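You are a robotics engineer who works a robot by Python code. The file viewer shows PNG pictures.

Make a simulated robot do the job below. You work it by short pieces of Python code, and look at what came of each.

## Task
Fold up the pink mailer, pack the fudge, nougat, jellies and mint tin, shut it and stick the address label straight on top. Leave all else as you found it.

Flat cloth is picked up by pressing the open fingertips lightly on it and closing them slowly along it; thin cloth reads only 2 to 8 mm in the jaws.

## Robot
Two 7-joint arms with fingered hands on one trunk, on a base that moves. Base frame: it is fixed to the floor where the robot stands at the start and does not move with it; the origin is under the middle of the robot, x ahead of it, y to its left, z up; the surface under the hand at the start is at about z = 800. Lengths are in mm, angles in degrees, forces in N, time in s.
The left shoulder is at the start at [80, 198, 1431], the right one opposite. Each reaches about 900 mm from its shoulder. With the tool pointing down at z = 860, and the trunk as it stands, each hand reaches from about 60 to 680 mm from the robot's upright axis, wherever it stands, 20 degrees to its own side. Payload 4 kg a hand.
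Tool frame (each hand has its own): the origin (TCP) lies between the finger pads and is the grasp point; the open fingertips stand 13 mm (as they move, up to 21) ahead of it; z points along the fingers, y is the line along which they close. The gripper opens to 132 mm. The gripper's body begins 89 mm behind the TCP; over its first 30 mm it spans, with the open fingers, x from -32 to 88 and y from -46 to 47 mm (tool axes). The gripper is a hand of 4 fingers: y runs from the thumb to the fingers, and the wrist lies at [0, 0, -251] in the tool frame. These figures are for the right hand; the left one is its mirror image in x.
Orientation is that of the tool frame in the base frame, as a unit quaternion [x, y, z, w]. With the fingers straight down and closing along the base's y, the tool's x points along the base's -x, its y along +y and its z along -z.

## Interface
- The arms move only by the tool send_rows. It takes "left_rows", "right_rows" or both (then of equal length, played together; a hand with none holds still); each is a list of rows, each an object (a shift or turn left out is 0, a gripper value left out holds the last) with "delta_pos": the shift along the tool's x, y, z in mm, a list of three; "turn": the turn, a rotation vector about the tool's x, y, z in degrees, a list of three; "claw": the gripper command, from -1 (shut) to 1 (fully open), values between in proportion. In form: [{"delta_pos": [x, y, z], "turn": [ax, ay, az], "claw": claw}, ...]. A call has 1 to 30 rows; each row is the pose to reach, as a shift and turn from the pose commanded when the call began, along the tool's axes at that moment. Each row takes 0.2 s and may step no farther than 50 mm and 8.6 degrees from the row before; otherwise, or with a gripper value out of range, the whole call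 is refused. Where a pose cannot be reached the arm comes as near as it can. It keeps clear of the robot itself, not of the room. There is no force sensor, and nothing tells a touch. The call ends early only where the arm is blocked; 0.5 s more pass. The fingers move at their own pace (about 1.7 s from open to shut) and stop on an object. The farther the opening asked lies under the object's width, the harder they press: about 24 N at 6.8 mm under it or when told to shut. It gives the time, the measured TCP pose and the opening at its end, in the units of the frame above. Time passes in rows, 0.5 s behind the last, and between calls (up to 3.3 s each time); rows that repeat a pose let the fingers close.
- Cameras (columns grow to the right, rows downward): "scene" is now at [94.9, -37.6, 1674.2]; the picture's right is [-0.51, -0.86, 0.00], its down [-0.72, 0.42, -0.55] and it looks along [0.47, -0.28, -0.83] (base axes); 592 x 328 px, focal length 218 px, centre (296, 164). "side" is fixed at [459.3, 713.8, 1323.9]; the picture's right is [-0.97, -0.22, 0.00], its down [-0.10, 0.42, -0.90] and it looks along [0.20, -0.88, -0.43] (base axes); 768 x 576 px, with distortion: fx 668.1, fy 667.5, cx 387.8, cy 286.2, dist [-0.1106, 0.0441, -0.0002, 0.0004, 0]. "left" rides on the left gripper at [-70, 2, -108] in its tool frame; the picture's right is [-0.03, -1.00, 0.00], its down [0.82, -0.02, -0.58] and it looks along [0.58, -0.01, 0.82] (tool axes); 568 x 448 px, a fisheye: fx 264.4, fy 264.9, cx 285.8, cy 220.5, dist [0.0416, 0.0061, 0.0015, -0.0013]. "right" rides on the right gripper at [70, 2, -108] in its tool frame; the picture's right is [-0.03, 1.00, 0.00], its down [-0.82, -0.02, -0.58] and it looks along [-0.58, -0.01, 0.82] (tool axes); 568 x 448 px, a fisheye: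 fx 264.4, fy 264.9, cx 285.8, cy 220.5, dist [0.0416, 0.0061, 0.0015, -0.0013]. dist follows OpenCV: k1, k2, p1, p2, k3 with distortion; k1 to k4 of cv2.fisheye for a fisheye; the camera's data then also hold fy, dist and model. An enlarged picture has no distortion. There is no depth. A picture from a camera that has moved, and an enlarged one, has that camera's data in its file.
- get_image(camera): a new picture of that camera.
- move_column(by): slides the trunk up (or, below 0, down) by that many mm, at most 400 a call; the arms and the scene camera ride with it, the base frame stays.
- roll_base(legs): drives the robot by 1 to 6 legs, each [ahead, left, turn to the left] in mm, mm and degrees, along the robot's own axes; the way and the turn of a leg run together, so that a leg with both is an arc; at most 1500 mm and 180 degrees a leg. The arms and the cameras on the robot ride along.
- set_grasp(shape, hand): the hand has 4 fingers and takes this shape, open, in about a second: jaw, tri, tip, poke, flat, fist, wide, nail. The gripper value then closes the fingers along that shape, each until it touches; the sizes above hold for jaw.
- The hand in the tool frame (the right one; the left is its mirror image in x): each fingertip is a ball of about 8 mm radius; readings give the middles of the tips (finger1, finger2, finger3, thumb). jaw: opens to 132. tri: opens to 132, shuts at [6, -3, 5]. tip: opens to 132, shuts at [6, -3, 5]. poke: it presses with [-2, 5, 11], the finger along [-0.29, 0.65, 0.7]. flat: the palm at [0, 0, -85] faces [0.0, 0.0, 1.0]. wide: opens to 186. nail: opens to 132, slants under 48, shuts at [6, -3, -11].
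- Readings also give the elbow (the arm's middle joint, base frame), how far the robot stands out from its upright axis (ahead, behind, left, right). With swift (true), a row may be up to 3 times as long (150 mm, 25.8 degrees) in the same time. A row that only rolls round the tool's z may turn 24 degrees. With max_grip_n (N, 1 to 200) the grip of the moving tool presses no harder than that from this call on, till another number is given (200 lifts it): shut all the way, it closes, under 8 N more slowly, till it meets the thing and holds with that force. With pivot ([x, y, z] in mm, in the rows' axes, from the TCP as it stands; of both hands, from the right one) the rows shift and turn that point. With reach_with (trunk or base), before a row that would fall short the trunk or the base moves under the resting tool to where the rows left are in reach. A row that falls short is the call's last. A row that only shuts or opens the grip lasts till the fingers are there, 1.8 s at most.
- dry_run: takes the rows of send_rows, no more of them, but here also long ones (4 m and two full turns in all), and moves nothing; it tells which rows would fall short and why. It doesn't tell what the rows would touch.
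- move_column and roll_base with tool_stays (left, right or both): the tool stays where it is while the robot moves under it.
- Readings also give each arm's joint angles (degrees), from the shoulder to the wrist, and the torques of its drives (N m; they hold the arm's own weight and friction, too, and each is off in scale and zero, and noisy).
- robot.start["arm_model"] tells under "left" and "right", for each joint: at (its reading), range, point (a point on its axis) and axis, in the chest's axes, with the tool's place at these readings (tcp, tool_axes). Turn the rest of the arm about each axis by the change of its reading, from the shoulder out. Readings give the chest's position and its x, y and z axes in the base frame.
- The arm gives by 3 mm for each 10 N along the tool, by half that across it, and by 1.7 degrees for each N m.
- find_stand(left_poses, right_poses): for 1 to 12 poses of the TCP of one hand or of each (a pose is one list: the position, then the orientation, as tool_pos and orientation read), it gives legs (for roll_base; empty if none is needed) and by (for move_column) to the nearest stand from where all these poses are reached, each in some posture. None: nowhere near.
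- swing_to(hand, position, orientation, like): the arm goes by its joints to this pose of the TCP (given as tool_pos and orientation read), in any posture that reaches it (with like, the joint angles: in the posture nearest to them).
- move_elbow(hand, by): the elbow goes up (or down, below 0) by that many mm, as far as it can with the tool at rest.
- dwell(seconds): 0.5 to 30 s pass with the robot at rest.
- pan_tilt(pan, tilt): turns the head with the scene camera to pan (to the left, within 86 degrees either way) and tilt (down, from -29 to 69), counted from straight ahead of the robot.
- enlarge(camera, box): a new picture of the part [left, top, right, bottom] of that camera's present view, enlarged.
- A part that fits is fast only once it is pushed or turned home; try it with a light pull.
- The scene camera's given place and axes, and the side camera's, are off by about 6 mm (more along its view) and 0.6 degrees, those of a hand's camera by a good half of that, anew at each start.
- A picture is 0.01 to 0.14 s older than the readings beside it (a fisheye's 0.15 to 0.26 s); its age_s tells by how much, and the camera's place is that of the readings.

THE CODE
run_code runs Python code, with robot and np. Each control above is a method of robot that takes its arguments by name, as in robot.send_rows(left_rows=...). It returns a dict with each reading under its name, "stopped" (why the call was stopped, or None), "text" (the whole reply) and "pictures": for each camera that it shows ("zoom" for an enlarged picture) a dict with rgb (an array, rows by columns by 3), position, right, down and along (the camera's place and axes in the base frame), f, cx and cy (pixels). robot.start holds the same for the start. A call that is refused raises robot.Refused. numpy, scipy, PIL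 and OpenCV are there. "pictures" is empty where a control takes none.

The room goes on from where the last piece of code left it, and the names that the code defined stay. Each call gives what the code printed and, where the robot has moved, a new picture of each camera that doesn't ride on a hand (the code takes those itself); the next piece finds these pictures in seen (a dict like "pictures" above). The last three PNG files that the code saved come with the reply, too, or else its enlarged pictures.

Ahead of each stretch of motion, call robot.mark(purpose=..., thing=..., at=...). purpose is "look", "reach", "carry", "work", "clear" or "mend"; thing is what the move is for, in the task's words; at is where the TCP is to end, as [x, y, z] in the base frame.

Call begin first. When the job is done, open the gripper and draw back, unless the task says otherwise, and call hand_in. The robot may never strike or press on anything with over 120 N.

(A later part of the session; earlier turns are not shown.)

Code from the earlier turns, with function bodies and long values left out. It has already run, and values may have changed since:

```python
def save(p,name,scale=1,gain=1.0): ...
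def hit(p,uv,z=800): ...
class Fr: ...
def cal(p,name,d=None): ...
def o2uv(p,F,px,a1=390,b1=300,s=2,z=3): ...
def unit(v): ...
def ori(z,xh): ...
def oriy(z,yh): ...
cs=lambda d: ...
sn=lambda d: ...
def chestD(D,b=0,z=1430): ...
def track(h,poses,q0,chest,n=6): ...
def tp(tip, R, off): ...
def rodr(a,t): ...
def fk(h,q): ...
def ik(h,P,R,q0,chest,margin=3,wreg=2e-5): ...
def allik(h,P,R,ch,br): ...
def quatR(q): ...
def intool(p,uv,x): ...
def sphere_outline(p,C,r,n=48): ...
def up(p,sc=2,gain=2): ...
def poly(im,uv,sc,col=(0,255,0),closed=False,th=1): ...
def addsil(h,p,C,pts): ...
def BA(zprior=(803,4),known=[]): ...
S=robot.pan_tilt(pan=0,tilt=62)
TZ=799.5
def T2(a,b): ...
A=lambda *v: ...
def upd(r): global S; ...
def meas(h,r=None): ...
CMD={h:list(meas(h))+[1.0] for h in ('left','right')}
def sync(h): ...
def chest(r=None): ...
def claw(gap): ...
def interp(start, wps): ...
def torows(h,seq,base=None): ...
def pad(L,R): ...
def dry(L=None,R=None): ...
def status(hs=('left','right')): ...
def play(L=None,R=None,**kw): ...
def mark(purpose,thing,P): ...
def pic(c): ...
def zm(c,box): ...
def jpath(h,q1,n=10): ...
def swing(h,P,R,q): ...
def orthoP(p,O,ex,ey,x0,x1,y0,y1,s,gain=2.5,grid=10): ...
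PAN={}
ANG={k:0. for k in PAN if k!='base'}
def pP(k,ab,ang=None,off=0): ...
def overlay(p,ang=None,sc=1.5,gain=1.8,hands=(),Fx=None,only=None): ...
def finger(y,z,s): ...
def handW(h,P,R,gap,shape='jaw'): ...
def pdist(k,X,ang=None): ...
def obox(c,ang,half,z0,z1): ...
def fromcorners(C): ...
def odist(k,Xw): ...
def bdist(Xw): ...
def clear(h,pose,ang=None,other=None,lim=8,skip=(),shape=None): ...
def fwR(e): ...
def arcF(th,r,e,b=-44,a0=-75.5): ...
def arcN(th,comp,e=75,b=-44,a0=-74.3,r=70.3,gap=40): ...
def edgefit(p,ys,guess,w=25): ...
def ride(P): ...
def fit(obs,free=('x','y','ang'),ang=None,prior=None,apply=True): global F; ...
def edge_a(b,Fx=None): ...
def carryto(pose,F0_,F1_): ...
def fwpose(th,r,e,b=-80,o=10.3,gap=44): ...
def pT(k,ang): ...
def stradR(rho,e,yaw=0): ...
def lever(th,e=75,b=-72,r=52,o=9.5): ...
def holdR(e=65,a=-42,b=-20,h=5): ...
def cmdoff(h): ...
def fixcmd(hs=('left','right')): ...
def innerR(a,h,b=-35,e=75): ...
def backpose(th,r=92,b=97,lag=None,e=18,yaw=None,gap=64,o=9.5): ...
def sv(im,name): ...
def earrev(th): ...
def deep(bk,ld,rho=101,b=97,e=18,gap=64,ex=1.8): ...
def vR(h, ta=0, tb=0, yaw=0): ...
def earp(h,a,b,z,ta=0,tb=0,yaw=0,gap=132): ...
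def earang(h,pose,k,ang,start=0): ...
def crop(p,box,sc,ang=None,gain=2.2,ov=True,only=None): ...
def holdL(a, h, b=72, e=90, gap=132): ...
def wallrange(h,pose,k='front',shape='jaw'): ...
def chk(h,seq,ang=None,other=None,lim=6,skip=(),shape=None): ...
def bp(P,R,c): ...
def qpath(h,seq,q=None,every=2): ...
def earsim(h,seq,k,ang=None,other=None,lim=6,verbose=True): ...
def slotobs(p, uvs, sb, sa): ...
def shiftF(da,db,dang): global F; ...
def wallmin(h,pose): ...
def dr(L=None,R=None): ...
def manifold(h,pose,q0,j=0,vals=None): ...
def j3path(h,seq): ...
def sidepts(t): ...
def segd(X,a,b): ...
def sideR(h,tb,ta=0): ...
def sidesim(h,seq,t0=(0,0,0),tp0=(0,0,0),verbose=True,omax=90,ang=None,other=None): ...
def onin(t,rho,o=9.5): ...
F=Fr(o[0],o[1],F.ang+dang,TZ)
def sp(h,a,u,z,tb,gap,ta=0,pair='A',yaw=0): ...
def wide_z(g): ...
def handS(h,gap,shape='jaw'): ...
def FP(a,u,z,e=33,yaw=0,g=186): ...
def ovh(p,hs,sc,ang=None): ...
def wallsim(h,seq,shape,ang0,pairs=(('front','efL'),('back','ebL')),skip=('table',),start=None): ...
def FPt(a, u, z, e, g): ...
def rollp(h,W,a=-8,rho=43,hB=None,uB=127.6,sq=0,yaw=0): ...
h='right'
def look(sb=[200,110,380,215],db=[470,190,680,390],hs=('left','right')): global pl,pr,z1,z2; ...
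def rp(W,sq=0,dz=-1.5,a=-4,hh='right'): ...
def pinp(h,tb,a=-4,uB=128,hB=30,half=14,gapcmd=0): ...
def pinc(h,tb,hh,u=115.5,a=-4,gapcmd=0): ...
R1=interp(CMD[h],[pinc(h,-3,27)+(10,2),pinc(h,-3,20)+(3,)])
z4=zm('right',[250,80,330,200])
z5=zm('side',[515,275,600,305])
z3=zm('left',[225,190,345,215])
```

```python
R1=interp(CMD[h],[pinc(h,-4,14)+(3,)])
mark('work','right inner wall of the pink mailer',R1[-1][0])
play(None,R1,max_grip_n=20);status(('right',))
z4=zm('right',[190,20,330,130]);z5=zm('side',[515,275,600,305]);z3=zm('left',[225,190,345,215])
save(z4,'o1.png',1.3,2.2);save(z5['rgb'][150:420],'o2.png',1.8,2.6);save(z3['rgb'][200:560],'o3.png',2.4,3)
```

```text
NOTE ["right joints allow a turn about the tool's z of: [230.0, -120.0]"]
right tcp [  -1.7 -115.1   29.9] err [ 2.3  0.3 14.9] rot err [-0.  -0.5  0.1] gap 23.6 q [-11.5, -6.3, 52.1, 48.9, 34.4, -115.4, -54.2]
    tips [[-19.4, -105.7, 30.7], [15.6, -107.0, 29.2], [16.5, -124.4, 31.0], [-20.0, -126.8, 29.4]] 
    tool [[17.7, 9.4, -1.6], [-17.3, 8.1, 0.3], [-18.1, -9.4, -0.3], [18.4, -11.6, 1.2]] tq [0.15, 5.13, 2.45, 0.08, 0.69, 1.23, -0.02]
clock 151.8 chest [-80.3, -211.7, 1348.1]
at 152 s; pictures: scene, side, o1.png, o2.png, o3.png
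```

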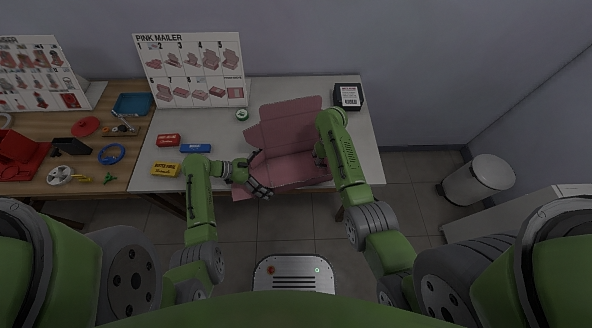

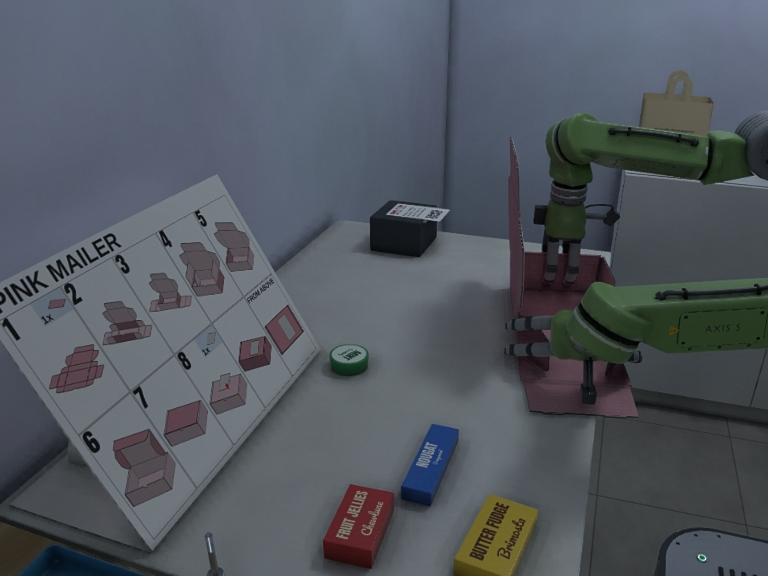

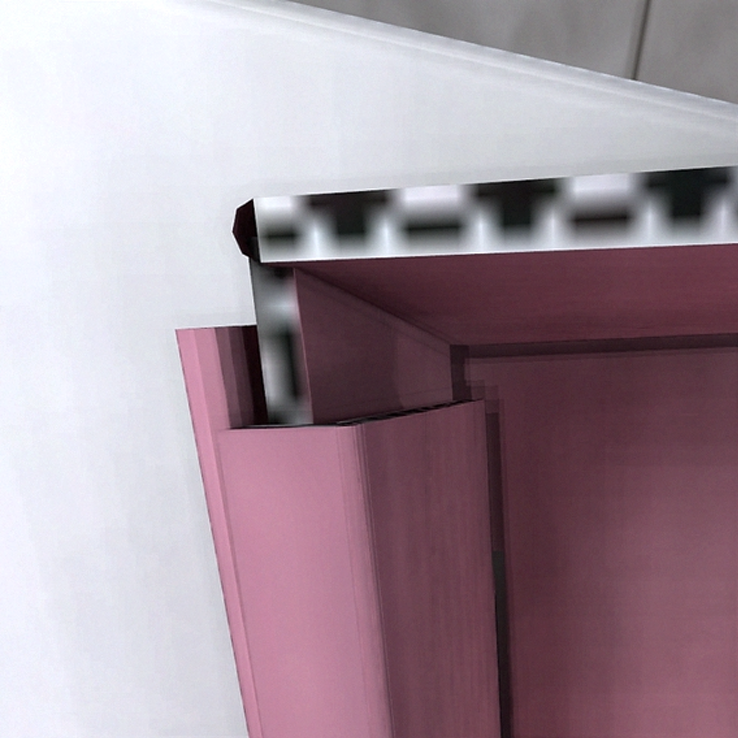

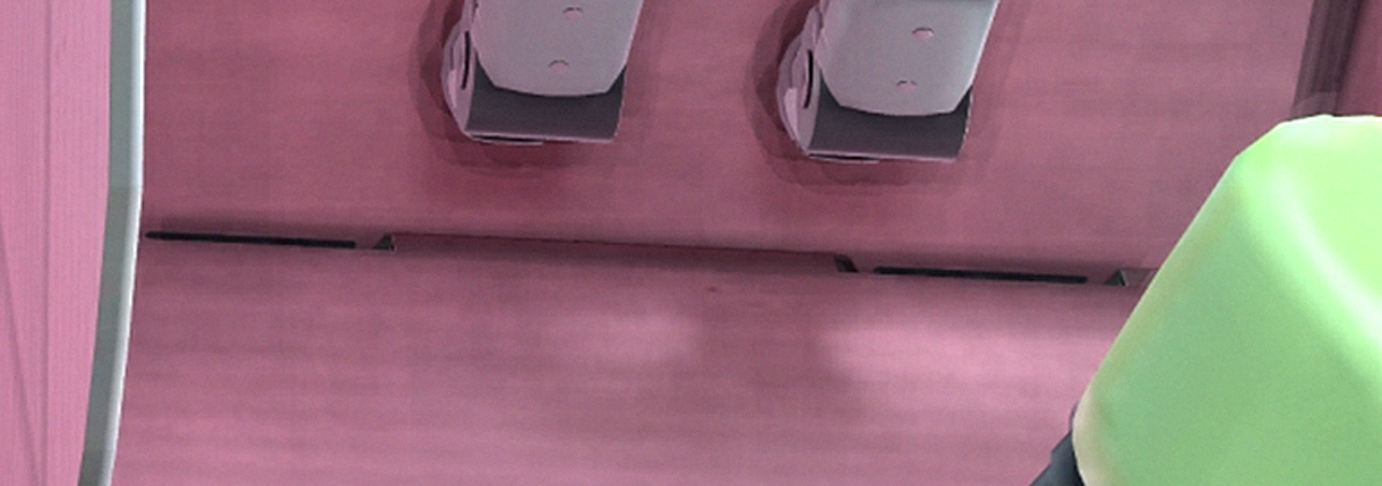

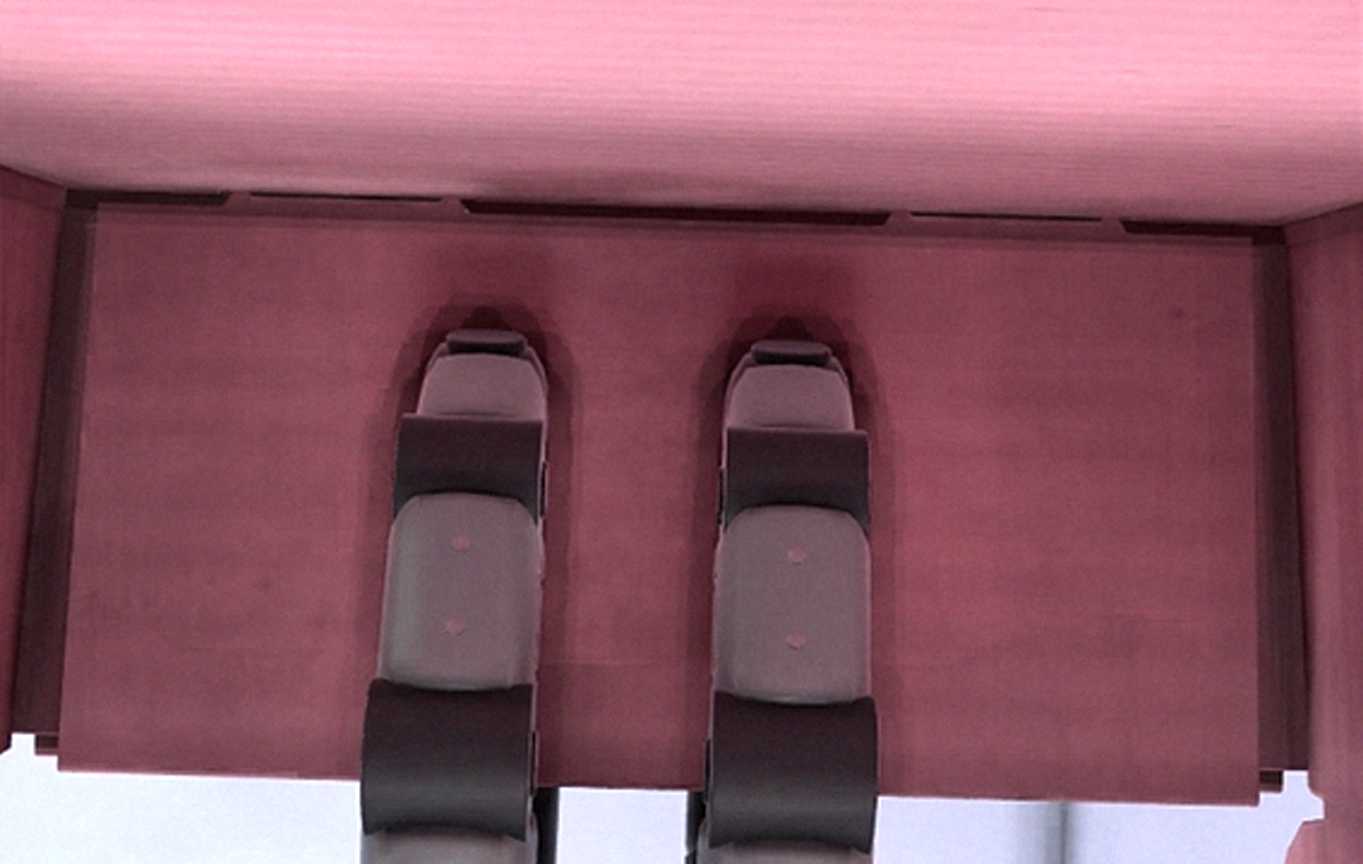

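```python
R1=interp(CMD[h],[pinc(h,-3,28)+(8,),pinc(h,-1,30,gapcmd=40)+(8,2),pinc(h,0,34,u=112,gapcmd=60)+(8,)])
mark('clear','right inner wall of the pink mailer',R1[-1][0])
play(None,R1);status()
z4=zm('right',[190,20,330,130]);z5=zm('side',[515,275,600,305]);z3=zm('left',[225,190,345,215])
save(z4,'o1.png',1.3,2.2);save(z5['rgb'][150:420],'o2.png',1.8,2.6);save(z3['rgb'][200:560],'o3.png',2.4,3)
```

```text
NOTE ["right joints allow a turn about the tool's z of: [230.0, -120.0]"]
left tcp [ -0.  118.8  26.1] err [ 0.9  0.7 -0.5] rot err [ 0.2  0.2 -0.2] gap 167.3 q [17.3, -14.9, 33.4, 66.1, 90.1, -109.8, -151.1]
    tips [[-92.5, 134.9, 15.4], [-92.3, 114.7, 44.8], [92.8, 113.7, 44.4], [91.9, 134.7, 13.9]] 
    tool [[-17.9, 92.5, -6.2], [17.7, 92.3, -6.7], [17.8, -92.8, -7.1], [-19.2, -91.9, -6.6]] tq [-0.23, 6.42, 13.12, 5.41, 0.66, 0.35, -0.03]
right tcp [  -4.8 -113.1   34.5] err [-0.8 -1.1 -0.5] rot err [-0.1  0.2 -0.2] gap 59.7 q [-9.5, -7.6, 54.6, 48.7, 39.6, -118.0, -54.2]
    tips [[-22.7, -75.2, 29.7], [13.4, -74.8, 29.1], [12.6, -151.5, 29.4], [-23.9, -149.7, 29.4]] 
    tool [[18.0, 37.8, 4.8], [-18.1, 38.3, 5.3], [-17.5, -38.4, 5.1], [19.0, -36.7, 5.2]] tq [0.1, 13.11, 9.45, 4.44, 0.05, -0.04, 0.05]
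clock 153.9 chest [-75.3, -214.3, 1348.3]
at 154 s; pictures: scene, side, o1.png, o2.png, o3.png
```

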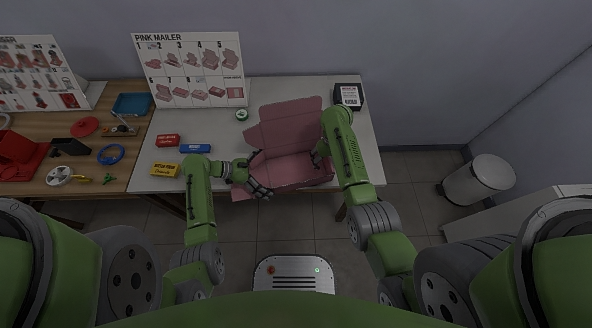

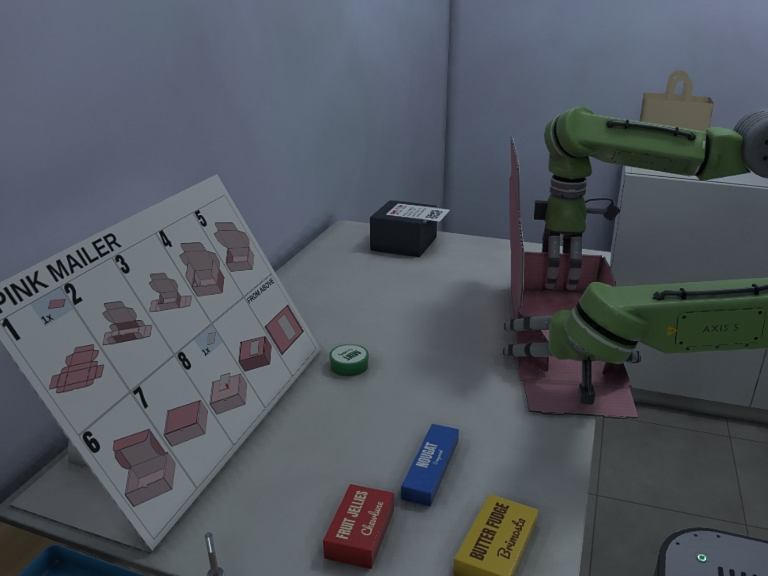

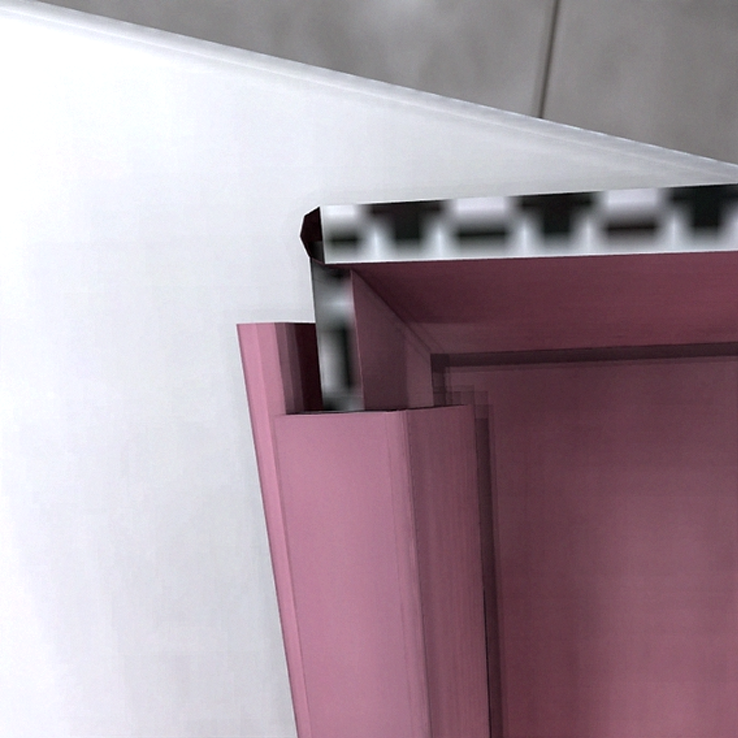

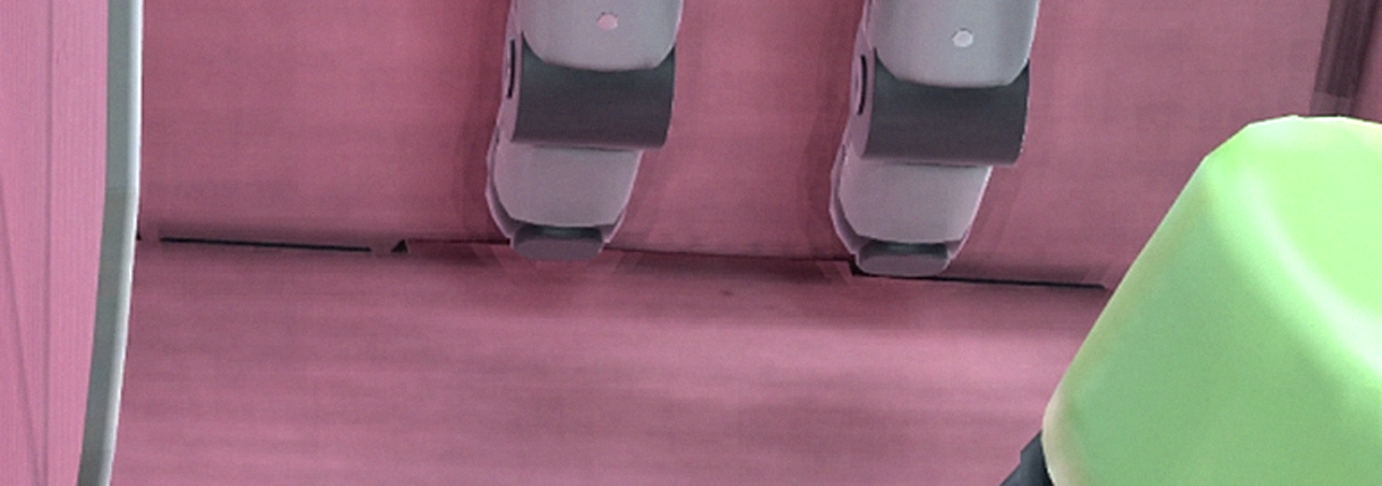

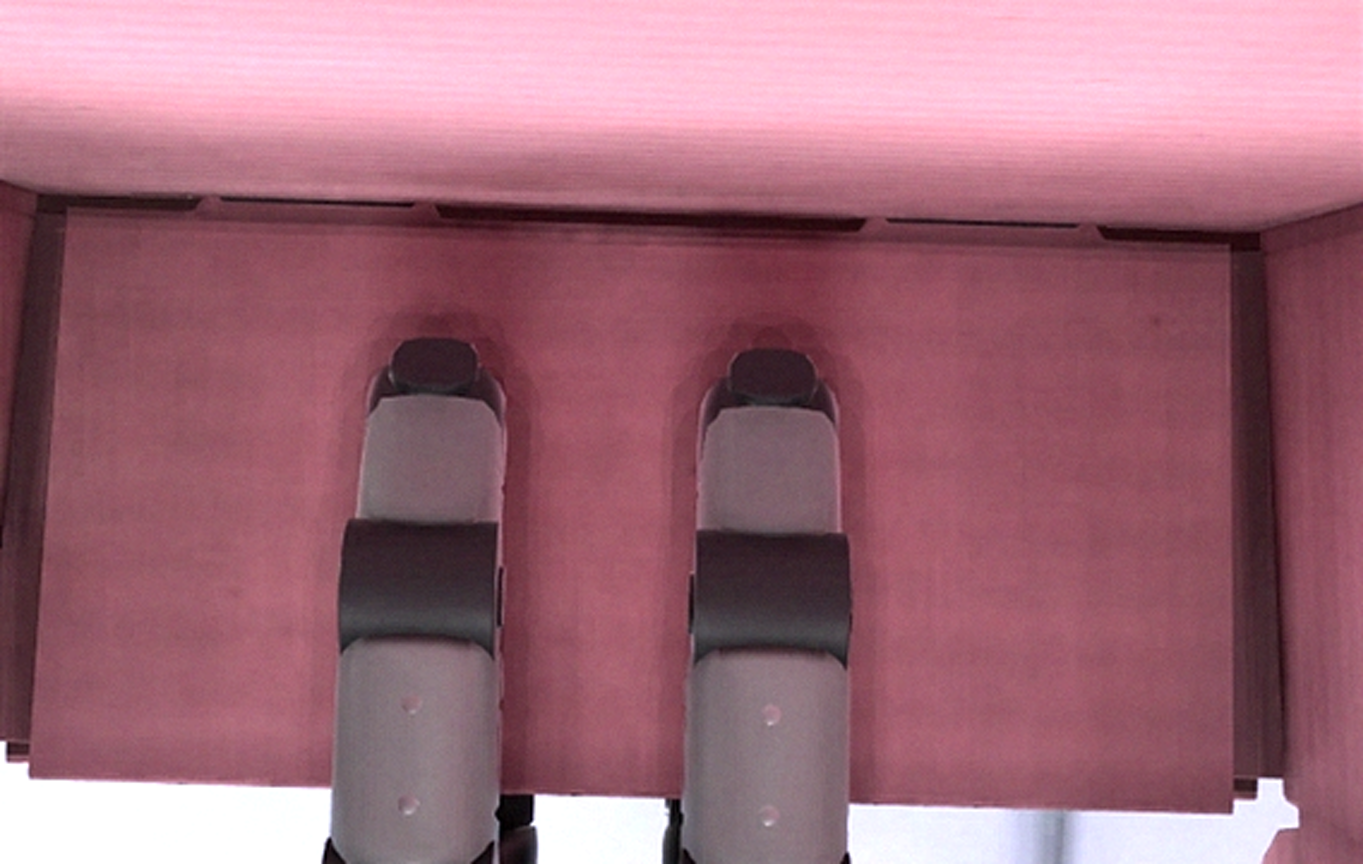

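```python
ANG.update(front=84.5,back=85,efL=30,ebL=28,lid=-1)
look()
print(F.l(z4['position']))
for nm_,uv,hh in (('outer top front',(238,325),74.5),('rim front inner',(409,412),74.5),('wall top corner',(322,207),72)):
    print(nm_,F.l(hit(z4,A(*uv)/1.3,TZ+hh)).round(1))
```

```text
[ -75.34516815 -103.45104471  144.95916796]
outer top front [ -76.1 -117.7   74.5]
rim front inner [ -72.  -109.2   74.5]
wall top corner [ -80.9 -113.1   72. ]
at 154 s; pictures: o1.png, o2.png, o3.png
```

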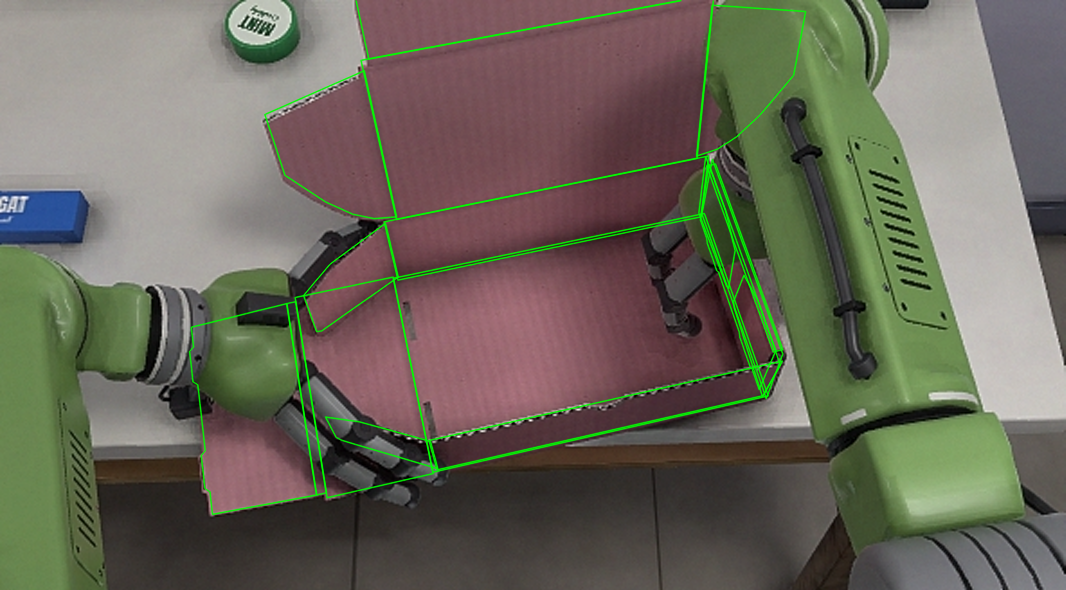

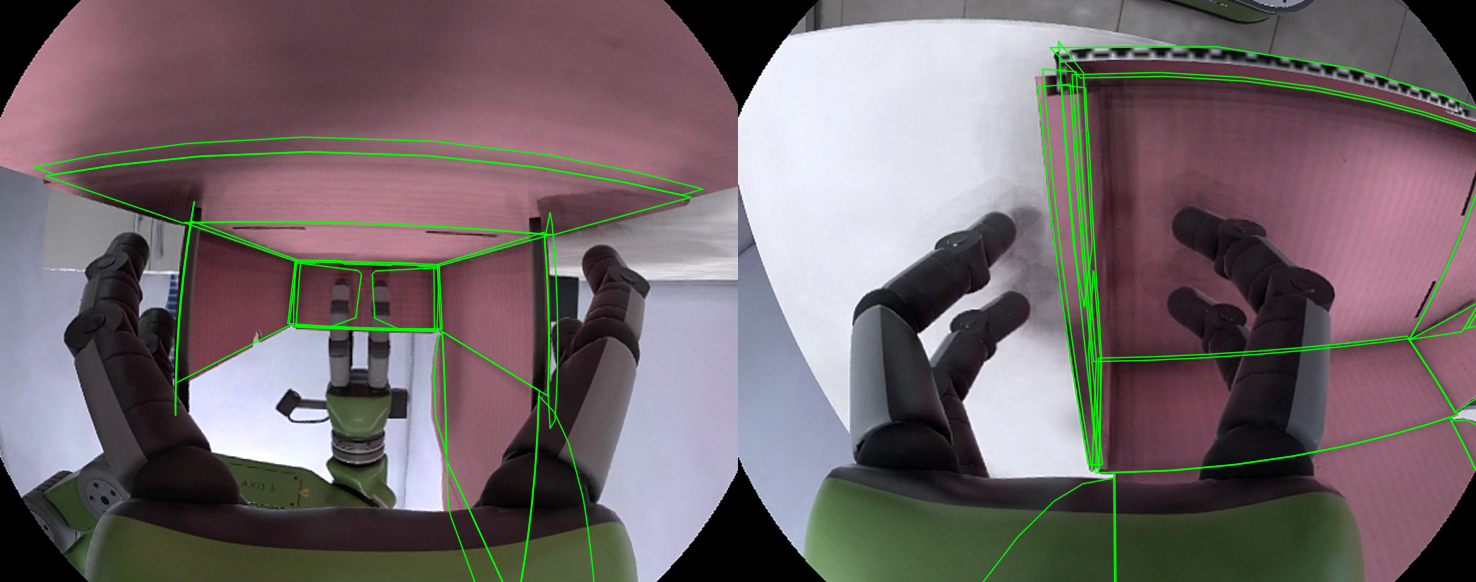

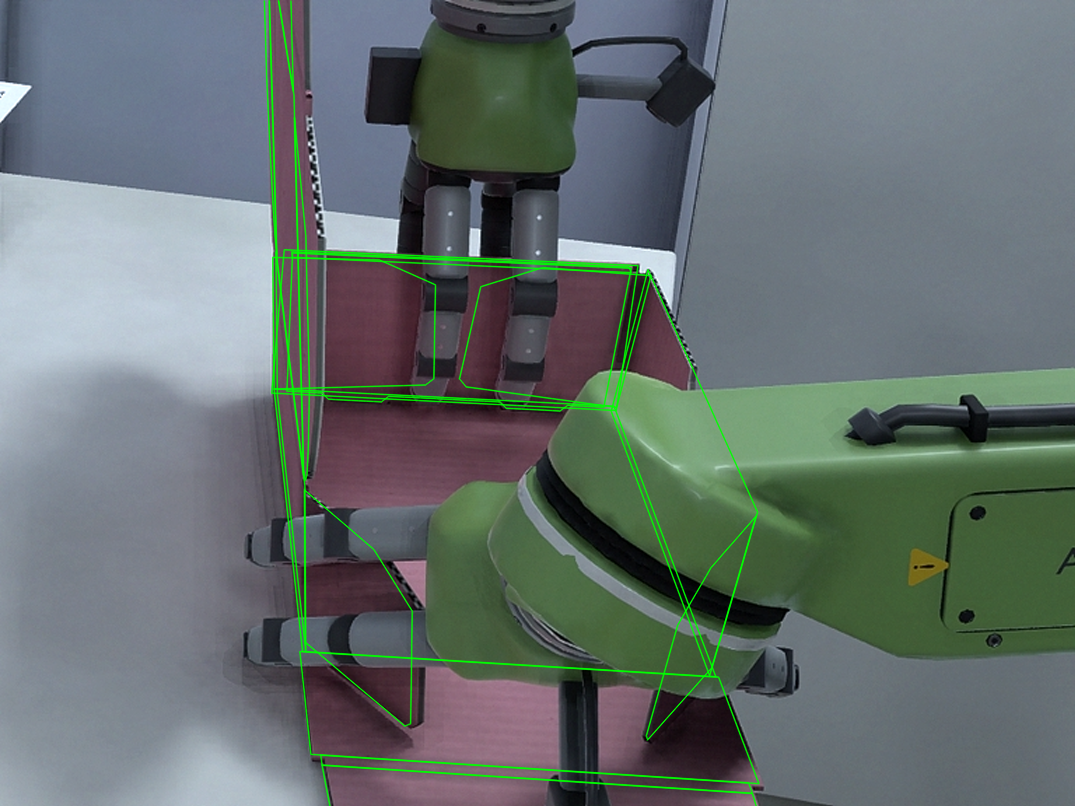

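```python
shiftF(.5,.4,0)
def FU(u,z,g,e=37,a=0): # upper (leading) tips at u,z
    return tp([a,u,z],stradR(90,e,0),[18,0,wide_z(g)])+(g/93-1,)
def ears2(h,seq,ks,shape,ang0,start,other=None):
    a=dict(ang0);prev=start
    for i,p in enumerate(seq):
        who={}
        for pp in interp(prev,[tuple(p[:3])+(3,3)]):
            X,r_,nm=handW(h,pp[0],pp[1],(pp[2]+1)*66,shape)
            for k_ in ks:
                while a[k_]<180:
                    d=pdist(k_,X,a)-r_
                    if d.min()>-0.01: break
                    j=d.argmin();Rk,tk=pT(k_,a);Y=(X[j]-tk)@Rk;who[k_]=(nm[j],'r',round(abs(Y[0])-76.5),'d',round(abs(Y[1])-115),'n',round(Y[2]));a[k_]+=.5
        prev=p;print(i,round((p[2]+1)*93),[a[k_] for k_ in ks],who.get(ks[0]),clear(h,p,a,other=other,lim=5,skip=ks,shape=shape))
    return a
h='right'
def rimp(h,hh,a=-6,u=112.5,gap=112): return sp(h,a,u,hh,0,gap,pair='B')
Rw=[pinc(h,0,88,u=108,gapcmd=70)+(30,),rimp(h,92)+(40,),rimp(h,86)+(8,),rimp(h,74)+(6,)]
Rr=interp(CMD[h],Rw);chk(h,Rr,lim=4,skip=('rimR','inR','outR','efR','ebR'));print(len(Rr))
w=[FU(150,46,150)+(20,),FU(156,46,110)+(20,3),FU(148,46,62)+(20,3),FU(135,46,36)+(20,2),FU(118,46,30)+(18,),FU(96,46,36)+(12,),FU(76,46,62)+(12,2),FU(66,46,90)+(12,2),FU(62,46,104)+(12,2)]
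L=interp(CMD['left'],w);ears2('left',L,('efL','ebL'),'wide',ANG,CMD['left'],other=Rr[-1]);qpath('left',L)
```

```text
7
0 162 [34.5, 180.0] ('+m', 'r', 64, 'd', 28, 'n', -9) {'front': (4.4, '+tip'), 'back': (3.1, '-tip')}
1 156 [34.5, 180.0] None {}
2 150 [34.5, 180.0] None {}
3 137 [34.5, 180.0] None {}
4 123 [34.5, 180.0] None {}
5 110 [36.0, 180.0] ('+tip', 'r', 43, 'd', 44, 'n', -8) {}
6 94 [46.0, 180.0] ('+tip', 'r', 42, 'd', 45, 'n', -8) {}
7 78 [54.5, 180.0] ('+tip', 'r', 41, 'd', 48, 'n', -8) {}
8 62 [62.0, 180.0] ('+tip', 'r', 41, 'd', 52, 'n', -8) {}
9 49 [71.5, 180.0] ('+tip', 'r', 40, 'd', 54, 'n', -8) {}
10 36 [79.5, 180.0] ('+tip', 'r', 39, 'd', 57, 'n', -8) {}
11 30 [96.5, 180.0] ('+tip', 'r', 39, 'd', 57, 'n', -7) {}
12 33 [108.0, 180.0] ('+tip', 'r', 39, 'd', 56, 'n', -8) {}
13 36 [119.0, 180.0] ('+tip', 'r', 39, 'd', 57, 'n', -8) {}
14 49 [131.0, 180.0] ('+tip', 'r', 40, 'd', 55, 'n', -8) {}
15 62 [143.0, 180.0] ('+tip', 'r', 41, 'd', 56, 'n', -8) {}
16 76 [152.0, 180.0] ('+tip', 'r', 41, 'd', 55, 'n', -8) {}
17 90 [160.5, 180.0] ('+tip', 'r', 42, 'd', 56, 'n', -8) {}
18 97 [164.5, 180.0] ('+tip', 'r', 42, 'd', 56, 'n', -8) {}
19 104 [168.5, 180.0] ('+tip', 'r', 43, 'd', 56, 'n', -8) {}
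left q min [  10.  -16.   34.   66.   85. -119. -151.] max [  25.  -15.   36.   69.   92. -102. -148.] end [  10.  -16.   34.   69.   85. -102. -148.] worst 0.0
at 154 s; pictures: none, as the robot has not moved
```

```python
import inspect
status()
print(ANG, F.o, F.ang)
print(len(Rr),len(L))
for p in Rr: print('R',F.l(p[0]).round(1),round((p[2]+1)*66,1))
for p in L: print('L',F.l(p[0]).round(1),round((p[2]+1)*93,1))
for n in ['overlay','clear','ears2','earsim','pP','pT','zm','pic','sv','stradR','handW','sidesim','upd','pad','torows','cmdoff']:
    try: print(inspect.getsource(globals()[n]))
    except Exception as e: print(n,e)
print(PAN)
look(sb=[170,80,400,230],db=[400,170,700,400])
```

```text
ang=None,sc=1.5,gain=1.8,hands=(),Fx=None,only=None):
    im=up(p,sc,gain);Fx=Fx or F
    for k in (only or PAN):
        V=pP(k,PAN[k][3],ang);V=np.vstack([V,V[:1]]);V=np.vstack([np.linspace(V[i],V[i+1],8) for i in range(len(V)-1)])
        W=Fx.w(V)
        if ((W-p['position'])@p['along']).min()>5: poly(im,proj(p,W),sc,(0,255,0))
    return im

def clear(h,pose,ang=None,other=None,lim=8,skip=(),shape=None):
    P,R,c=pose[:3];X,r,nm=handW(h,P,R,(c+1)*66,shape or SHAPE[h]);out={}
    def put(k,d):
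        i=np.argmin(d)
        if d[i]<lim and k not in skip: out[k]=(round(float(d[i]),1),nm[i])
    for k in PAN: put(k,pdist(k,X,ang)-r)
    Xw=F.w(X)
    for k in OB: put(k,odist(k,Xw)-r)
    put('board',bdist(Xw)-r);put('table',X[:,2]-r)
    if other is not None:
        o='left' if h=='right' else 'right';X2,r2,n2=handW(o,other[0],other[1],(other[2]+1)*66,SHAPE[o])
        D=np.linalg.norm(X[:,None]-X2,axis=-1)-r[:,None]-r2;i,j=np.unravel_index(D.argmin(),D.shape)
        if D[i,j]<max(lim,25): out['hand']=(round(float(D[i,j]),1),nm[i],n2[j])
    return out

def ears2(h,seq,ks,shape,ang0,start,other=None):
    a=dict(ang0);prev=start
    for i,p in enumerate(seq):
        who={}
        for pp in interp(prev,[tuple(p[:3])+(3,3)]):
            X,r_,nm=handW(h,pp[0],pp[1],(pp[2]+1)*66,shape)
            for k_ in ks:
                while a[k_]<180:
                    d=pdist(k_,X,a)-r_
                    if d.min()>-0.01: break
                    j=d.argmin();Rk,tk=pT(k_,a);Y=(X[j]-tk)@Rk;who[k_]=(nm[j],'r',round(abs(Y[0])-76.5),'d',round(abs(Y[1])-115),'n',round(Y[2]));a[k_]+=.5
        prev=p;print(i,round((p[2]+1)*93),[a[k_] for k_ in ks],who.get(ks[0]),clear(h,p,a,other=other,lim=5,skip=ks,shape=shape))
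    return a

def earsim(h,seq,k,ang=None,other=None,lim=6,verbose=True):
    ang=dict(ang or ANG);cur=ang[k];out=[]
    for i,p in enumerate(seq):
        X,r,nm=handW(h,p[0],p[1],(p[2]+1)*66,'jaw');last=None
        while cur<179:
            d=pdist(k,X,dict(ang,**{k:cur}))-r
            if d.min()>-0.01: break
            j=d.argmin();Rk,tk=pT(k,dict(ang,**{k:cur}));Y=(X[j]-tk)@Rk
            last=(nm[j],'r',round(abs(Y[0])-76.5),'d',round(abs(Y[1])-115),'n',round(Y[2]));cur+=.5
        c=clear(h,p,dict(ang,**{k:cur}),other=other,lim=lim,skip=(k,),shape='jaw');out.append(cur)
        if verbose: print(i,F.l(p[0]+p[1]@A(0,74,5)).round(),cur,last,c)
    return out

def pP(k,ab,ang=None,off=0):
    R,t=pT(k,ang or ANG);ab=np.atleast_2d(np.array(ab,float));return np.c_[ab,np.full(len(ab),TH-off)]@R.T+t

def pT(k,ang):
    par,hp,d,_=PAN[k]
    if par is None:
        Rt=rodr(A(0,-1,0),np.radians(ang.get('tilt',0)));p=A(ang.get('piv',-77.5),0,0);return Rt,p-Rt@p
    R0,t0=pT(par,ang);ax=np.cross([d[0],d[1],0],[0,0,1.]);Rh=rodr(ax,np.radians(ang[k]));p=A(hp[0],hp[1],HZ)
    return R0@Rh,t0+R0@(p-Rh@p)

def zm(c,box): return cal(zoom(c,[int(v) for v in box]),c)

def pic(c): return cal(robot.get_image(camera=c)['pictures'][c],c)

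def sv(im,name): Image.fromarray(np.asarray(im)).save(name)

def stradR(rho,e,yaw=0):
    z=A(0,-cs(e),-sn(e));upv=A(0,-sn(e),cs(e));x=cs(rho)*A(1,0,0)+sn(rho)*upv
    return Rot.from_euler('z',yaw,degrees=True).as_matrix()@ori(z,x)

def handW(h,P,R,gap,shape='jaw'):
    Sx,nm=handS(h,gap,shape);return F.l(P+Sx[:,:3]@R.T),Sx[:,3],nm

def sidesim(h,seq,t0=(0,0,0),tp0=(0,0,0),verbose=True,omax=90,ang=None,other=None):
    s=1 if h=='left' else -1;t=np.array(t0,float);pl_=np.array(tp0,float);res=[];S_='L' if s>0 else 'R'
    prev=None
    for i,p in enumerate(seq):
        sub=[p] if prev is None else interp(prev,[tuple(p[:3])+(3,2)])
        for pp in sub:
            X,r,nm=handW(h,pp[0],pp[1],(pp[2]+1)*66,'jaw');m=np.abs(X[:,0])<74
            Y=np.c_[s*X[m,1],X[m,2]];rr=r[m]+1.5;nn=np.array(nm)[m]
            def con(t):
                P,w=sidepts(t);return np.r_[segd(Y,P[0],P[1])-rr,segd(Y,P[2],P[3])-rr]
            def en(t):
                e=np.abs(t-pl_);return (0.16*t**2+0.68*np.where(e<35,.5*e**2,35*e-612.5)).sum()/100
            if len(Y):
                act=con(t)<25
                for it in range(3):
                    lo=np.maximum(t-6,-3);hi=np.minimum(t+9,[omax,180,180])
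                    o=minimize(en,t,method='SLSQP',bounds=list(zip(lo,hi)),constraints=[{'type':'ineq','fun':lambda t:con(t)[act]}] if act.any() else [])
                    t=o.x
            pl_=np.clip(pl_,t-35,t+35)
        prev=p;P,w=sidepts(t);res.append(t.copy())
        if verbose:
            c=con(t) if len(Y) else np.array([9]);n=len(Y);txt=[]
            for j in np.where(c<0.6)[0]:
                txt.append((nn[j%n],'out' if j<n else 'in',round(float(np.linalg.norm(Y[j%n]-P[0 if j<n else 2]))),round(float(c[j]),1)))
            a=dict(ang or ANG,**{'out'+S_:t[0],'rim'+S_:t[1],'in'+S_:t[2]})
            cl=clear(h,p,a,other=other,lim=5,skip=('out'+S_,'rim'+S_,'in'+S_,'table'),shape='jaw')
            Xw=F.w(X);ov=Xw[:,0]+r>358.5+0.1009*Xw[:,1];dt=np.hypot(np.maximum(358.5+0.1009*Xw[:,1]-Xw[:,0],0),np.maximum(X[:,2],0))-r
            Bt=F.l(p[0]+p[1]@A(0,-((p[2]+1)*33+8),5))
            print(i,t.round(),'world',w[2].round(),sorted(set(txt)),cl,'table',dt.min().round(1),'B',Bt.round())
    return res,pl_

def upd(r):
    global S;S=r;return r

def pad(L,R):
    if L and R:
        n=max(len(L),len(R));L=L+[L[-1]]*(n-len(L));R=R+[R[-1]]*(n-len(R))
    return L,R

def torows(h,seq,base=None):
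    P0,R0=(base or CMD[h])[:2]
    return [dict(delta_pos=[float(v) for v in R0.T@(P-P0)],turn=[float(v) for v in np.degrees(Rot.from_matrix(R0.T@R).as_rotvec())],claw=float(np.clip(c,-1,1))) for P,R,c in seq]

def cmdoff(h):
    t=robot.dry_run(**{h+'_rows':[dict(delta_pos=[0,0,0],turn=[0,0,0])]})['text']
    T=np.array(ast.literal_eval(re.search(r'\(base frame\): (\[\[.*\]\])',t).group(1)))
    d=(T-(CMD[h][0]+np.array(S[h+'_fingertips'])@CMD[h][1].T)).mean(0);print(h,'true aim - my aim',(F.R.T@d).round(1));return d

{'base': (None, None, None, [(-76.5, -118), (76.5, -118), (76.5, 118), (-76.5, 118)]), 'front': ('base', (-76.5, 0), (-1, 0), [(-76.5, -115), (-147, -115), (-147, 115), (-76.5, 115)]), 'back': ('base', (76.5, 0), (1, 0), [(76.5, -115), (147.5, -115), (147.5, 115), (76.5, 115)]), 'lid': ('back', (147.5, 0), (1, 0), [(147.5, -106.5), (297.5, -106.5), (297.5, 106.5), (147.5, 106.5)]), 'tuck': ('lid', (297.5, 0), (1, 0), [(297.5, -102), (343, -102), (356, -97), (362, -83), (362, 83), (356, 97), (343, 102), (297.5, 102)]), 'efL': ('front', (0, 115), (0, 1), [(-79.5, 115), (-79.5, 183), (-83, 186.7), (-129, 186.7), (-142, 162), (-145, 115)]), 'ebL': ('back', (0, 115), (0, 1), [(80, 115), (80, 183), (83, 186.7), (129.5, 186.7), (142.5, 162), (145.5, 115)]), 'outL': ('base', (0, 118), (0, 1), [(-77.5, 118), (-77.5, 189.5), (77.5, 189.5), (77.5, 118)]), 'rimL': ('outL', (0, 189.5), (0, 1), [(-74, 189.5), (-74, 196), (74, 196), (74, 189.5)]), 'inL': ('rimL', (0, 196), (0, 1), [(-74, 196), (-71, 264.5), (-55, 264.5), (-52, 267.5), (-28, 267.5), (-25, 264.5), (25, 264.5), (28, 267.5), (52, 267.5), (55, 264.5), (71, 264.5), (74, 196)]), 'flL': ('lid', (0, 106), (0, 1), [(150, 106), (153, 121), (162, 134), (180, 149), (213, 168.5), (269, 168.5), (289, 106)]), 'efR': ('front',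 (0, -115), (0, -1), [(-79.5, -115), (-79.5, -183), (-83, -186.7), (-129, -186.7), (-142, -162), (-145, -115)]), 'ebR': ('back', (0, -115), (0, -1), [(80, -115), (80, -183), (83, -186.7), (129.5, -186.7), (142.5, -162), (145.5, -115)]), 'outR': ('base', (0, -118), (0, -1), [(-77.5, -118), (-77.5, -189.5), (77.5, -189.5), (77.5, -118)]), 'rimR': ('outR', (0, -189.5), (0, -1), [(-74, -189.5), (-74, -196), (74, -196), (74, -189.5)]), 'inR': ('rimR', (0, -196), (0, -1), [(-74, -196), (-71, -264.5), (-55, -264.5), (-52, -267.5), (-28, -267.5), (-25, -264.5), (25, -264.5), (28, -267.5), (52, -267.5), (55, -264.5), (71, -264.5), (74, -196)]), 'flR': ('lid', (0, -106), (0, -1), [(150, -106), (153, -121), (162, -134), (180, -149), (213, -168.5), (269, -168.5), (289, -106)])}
at 154 s; pictures: o1.png, o2.png, o3.png
```

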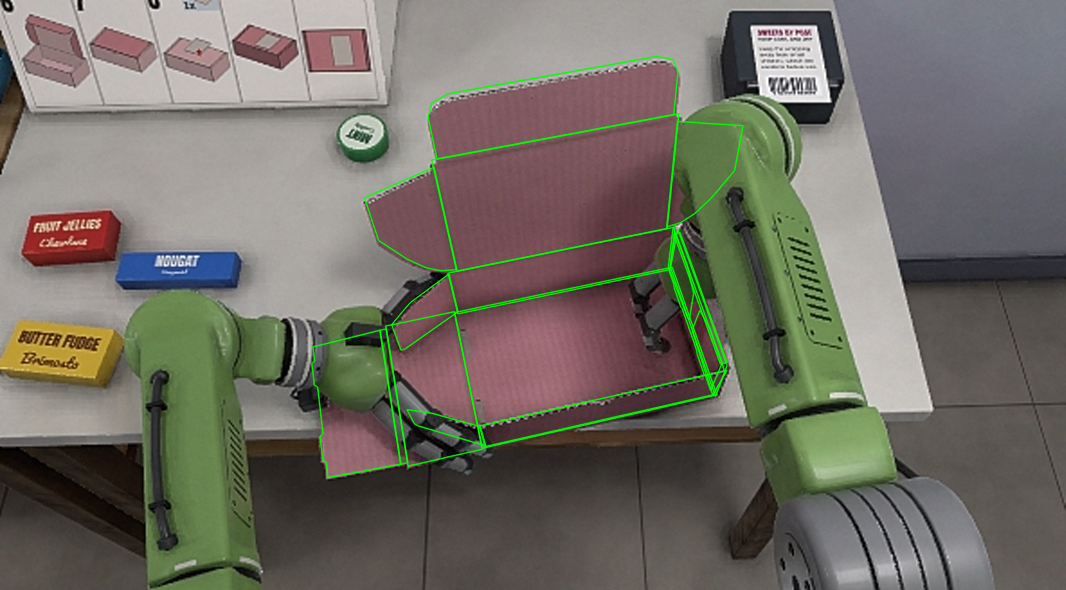

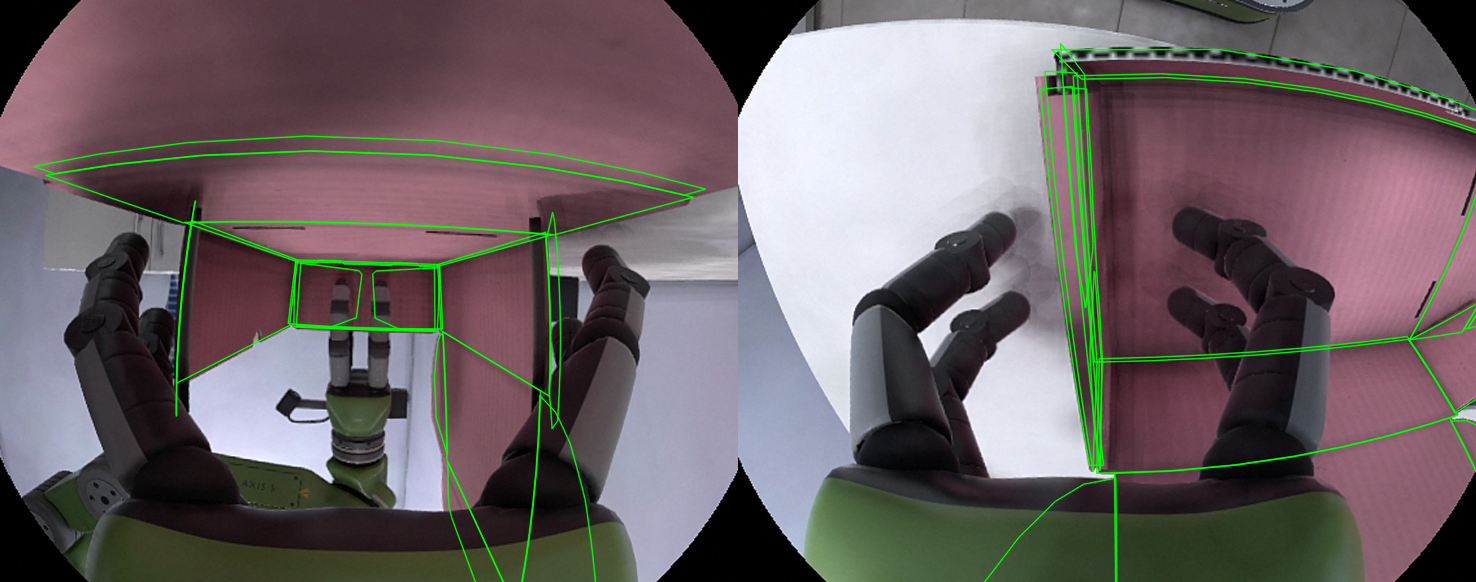

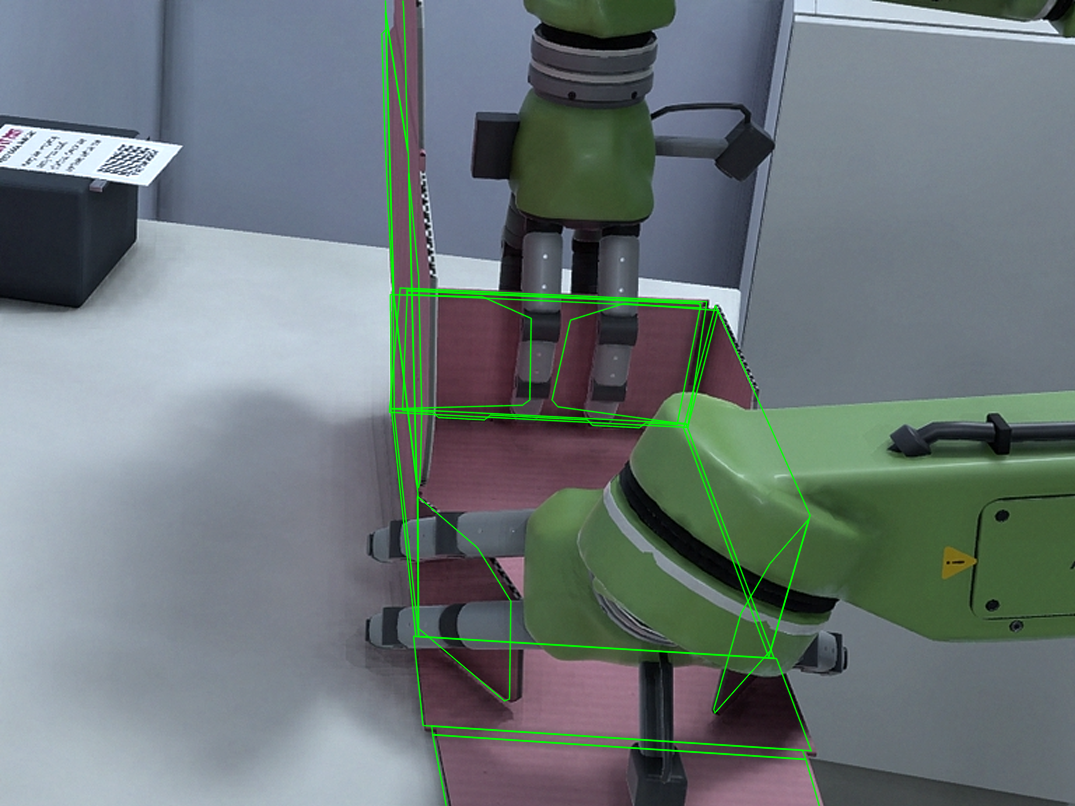

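```python
status()
print(ANG, F.o, F.ang)
print(len(Rr),len(L))
for p in Rr: print('R',F.l(p[0]).round(1),round((p[2]+1)*66,1))
for p in L: print('L',F.l(p[0]).round(1),round((p[2]+1)*93,1))
print(CMD['left'][2],CMD['right'][2])
```

```text
left tcp [ -0.5 118.4  26.1] err [ 0.9  0.7 -0.5] rot err [ 0.2  0.2 -0.2] gap 167.3 q [17.3, -14.9, 33.4, 66.1, 90.1, -109.8, -151.1]
    tips [[-93.0, 134.5, 15.4], [-92.8, 114.3, 44.8], [92.3, 113.3, 44.4], [91.4, 134.3, 13.9]] 
    tool [[-17.9, 92.5, -6.2], [17.7, 92.3, -6.7], [17.8, -92.8, -7.1], [-19.2, -91.9, -6.6]] tq [-0.23, 6.42, 13.12, 5.41, 0.66, 0.35, -0.03]
right tcp [  -5.3 -113.5   34.5] err [-0.8 -1.1 -0.5] rot err [-0.1  0.2 -0.2] gap 59.7 q [-9.5, -7.6, 54.6, 48.7, 39.6, -118.0, -54.2]
    tips [[-23.2, -75.6, 29.7], [12.9, -75.2, 29.1], [12.1, -151.9, 29.4], [-24.4, -150.1, 29.4]] 
    tool [[18.0, 37.8, 4.8], [-18.1, 38.3, 5.3], [-17.5, -38.4, 5.1], [19.0, -36.7, 5.2]] tq [0.1, 13.11, 9.45, 4.44, 0.05, -0.04, 0.05]
clock 153.9 chest [-75.3, -214.3, 1348.3]
{'front': 84.5, 'back': 85, 'lid': -1, 'tuck': 0.0, 'efL': 30, 'ebL': 28, 'outL': 0.0, 'rimL': 0.0, 'inL': 0.0, 'flL': 0.0, 'efR': 90, 'ebR': 90, 'outR': 90, 'rimR': 90, 'inR': 90, 'flR': 0.0, 'tilt': 0, 'piv': np.float64(-40.65505360532288)} [ 401.54393804 -292.30924541  799.5       ] 6.112564405046132
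7 20
R [  -4.3 -110.2   62. ] 65.0
R [  -4. -108.   89.] 70.0
R [ -5.  -78.2  93. ] 91.0
R [ -6.  -48.5  97. ] 112.0
R [ -6.  -48.5  91. ] 112.0
R [ -6.  -48.5  85. ] 112.0
R [ -6.  -48.5  79. ] 112.0
L [ -1.  132.2  28.4] 162.0
L [ -0.5 146.6  30.1] 156.0
L [ -0.  161.1  31.8] 150.0
L [ -0.  164.3  32.8] 136.7
L [  0.  167.6  33.7] 123.3
L [ -0.  170.8  34.6] 110.0
L [ -0.  168.2  34.6] 94.0
L [ -0.  165.5  34.6] 78.0
L [ -0.  162.8  34.6] 62.0
L [ -0.  156.3  34.6] 49.0
L [  0.  149.8  34.6] 36.0
L [  0.  132.8  34.6] 30.0
L [  0.  121.8  34.6] 33.0
L [  0.  110.8  34.6] 36.0
L [  0.  100.8  34.6] 49.0
L [-0.  90.8 34.6] 62.0
L [ 0.  85.8 34.6] 76.0
L [-0.  80.8 34.6] 90.0
L [ 0.  78.8 34.6] 97.0
L [-0.  76.8 34.6] 104.0
0.8064516129032258 -0.09090909090909094
at 154 s; pictures: none, as the robot has not moved
```

```python
mark('work','pink mailer',Rr[-1][0])
ok=play(R=Rr,max_grip_n=200)
status(('right',))
look(sb=[170,80,400,230],db=[400,170,700,400])
```

```text
NOTE ["right joints allow a turn about the tool's z of: [220.0, -140.0]"]
right tcp [ -6.4 -46.5  87. ] err [-0.4  2.   8. ] rot err [-1.3 -0.2 -0.4] gap 110.3 q [-18.8, -9.9, 62.1, 49.8, 44.3, -127.6, -39.3]
    tips [[-24.4, 16.9, 79.6], [11.8, 15.6, 79.4], [10.6, -111.5, 83.4], [-26.0, -109.9, 82.9]] 
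    tool [[18.4, 63.4, 5.9], [-17.8, 62.3, 6.3], [-17.4, -64.8, 5.1], [19.2, -63.5, 5.5]] tq [1.05, 6.73, 5.48, 1.75, 0.11, 0.24, -0.17]
clock 155.8 chest [-78.4, -212.2, 1347.7]
at 156 s; pictures: scene, side, o1.png, o2.png, o3.png
```

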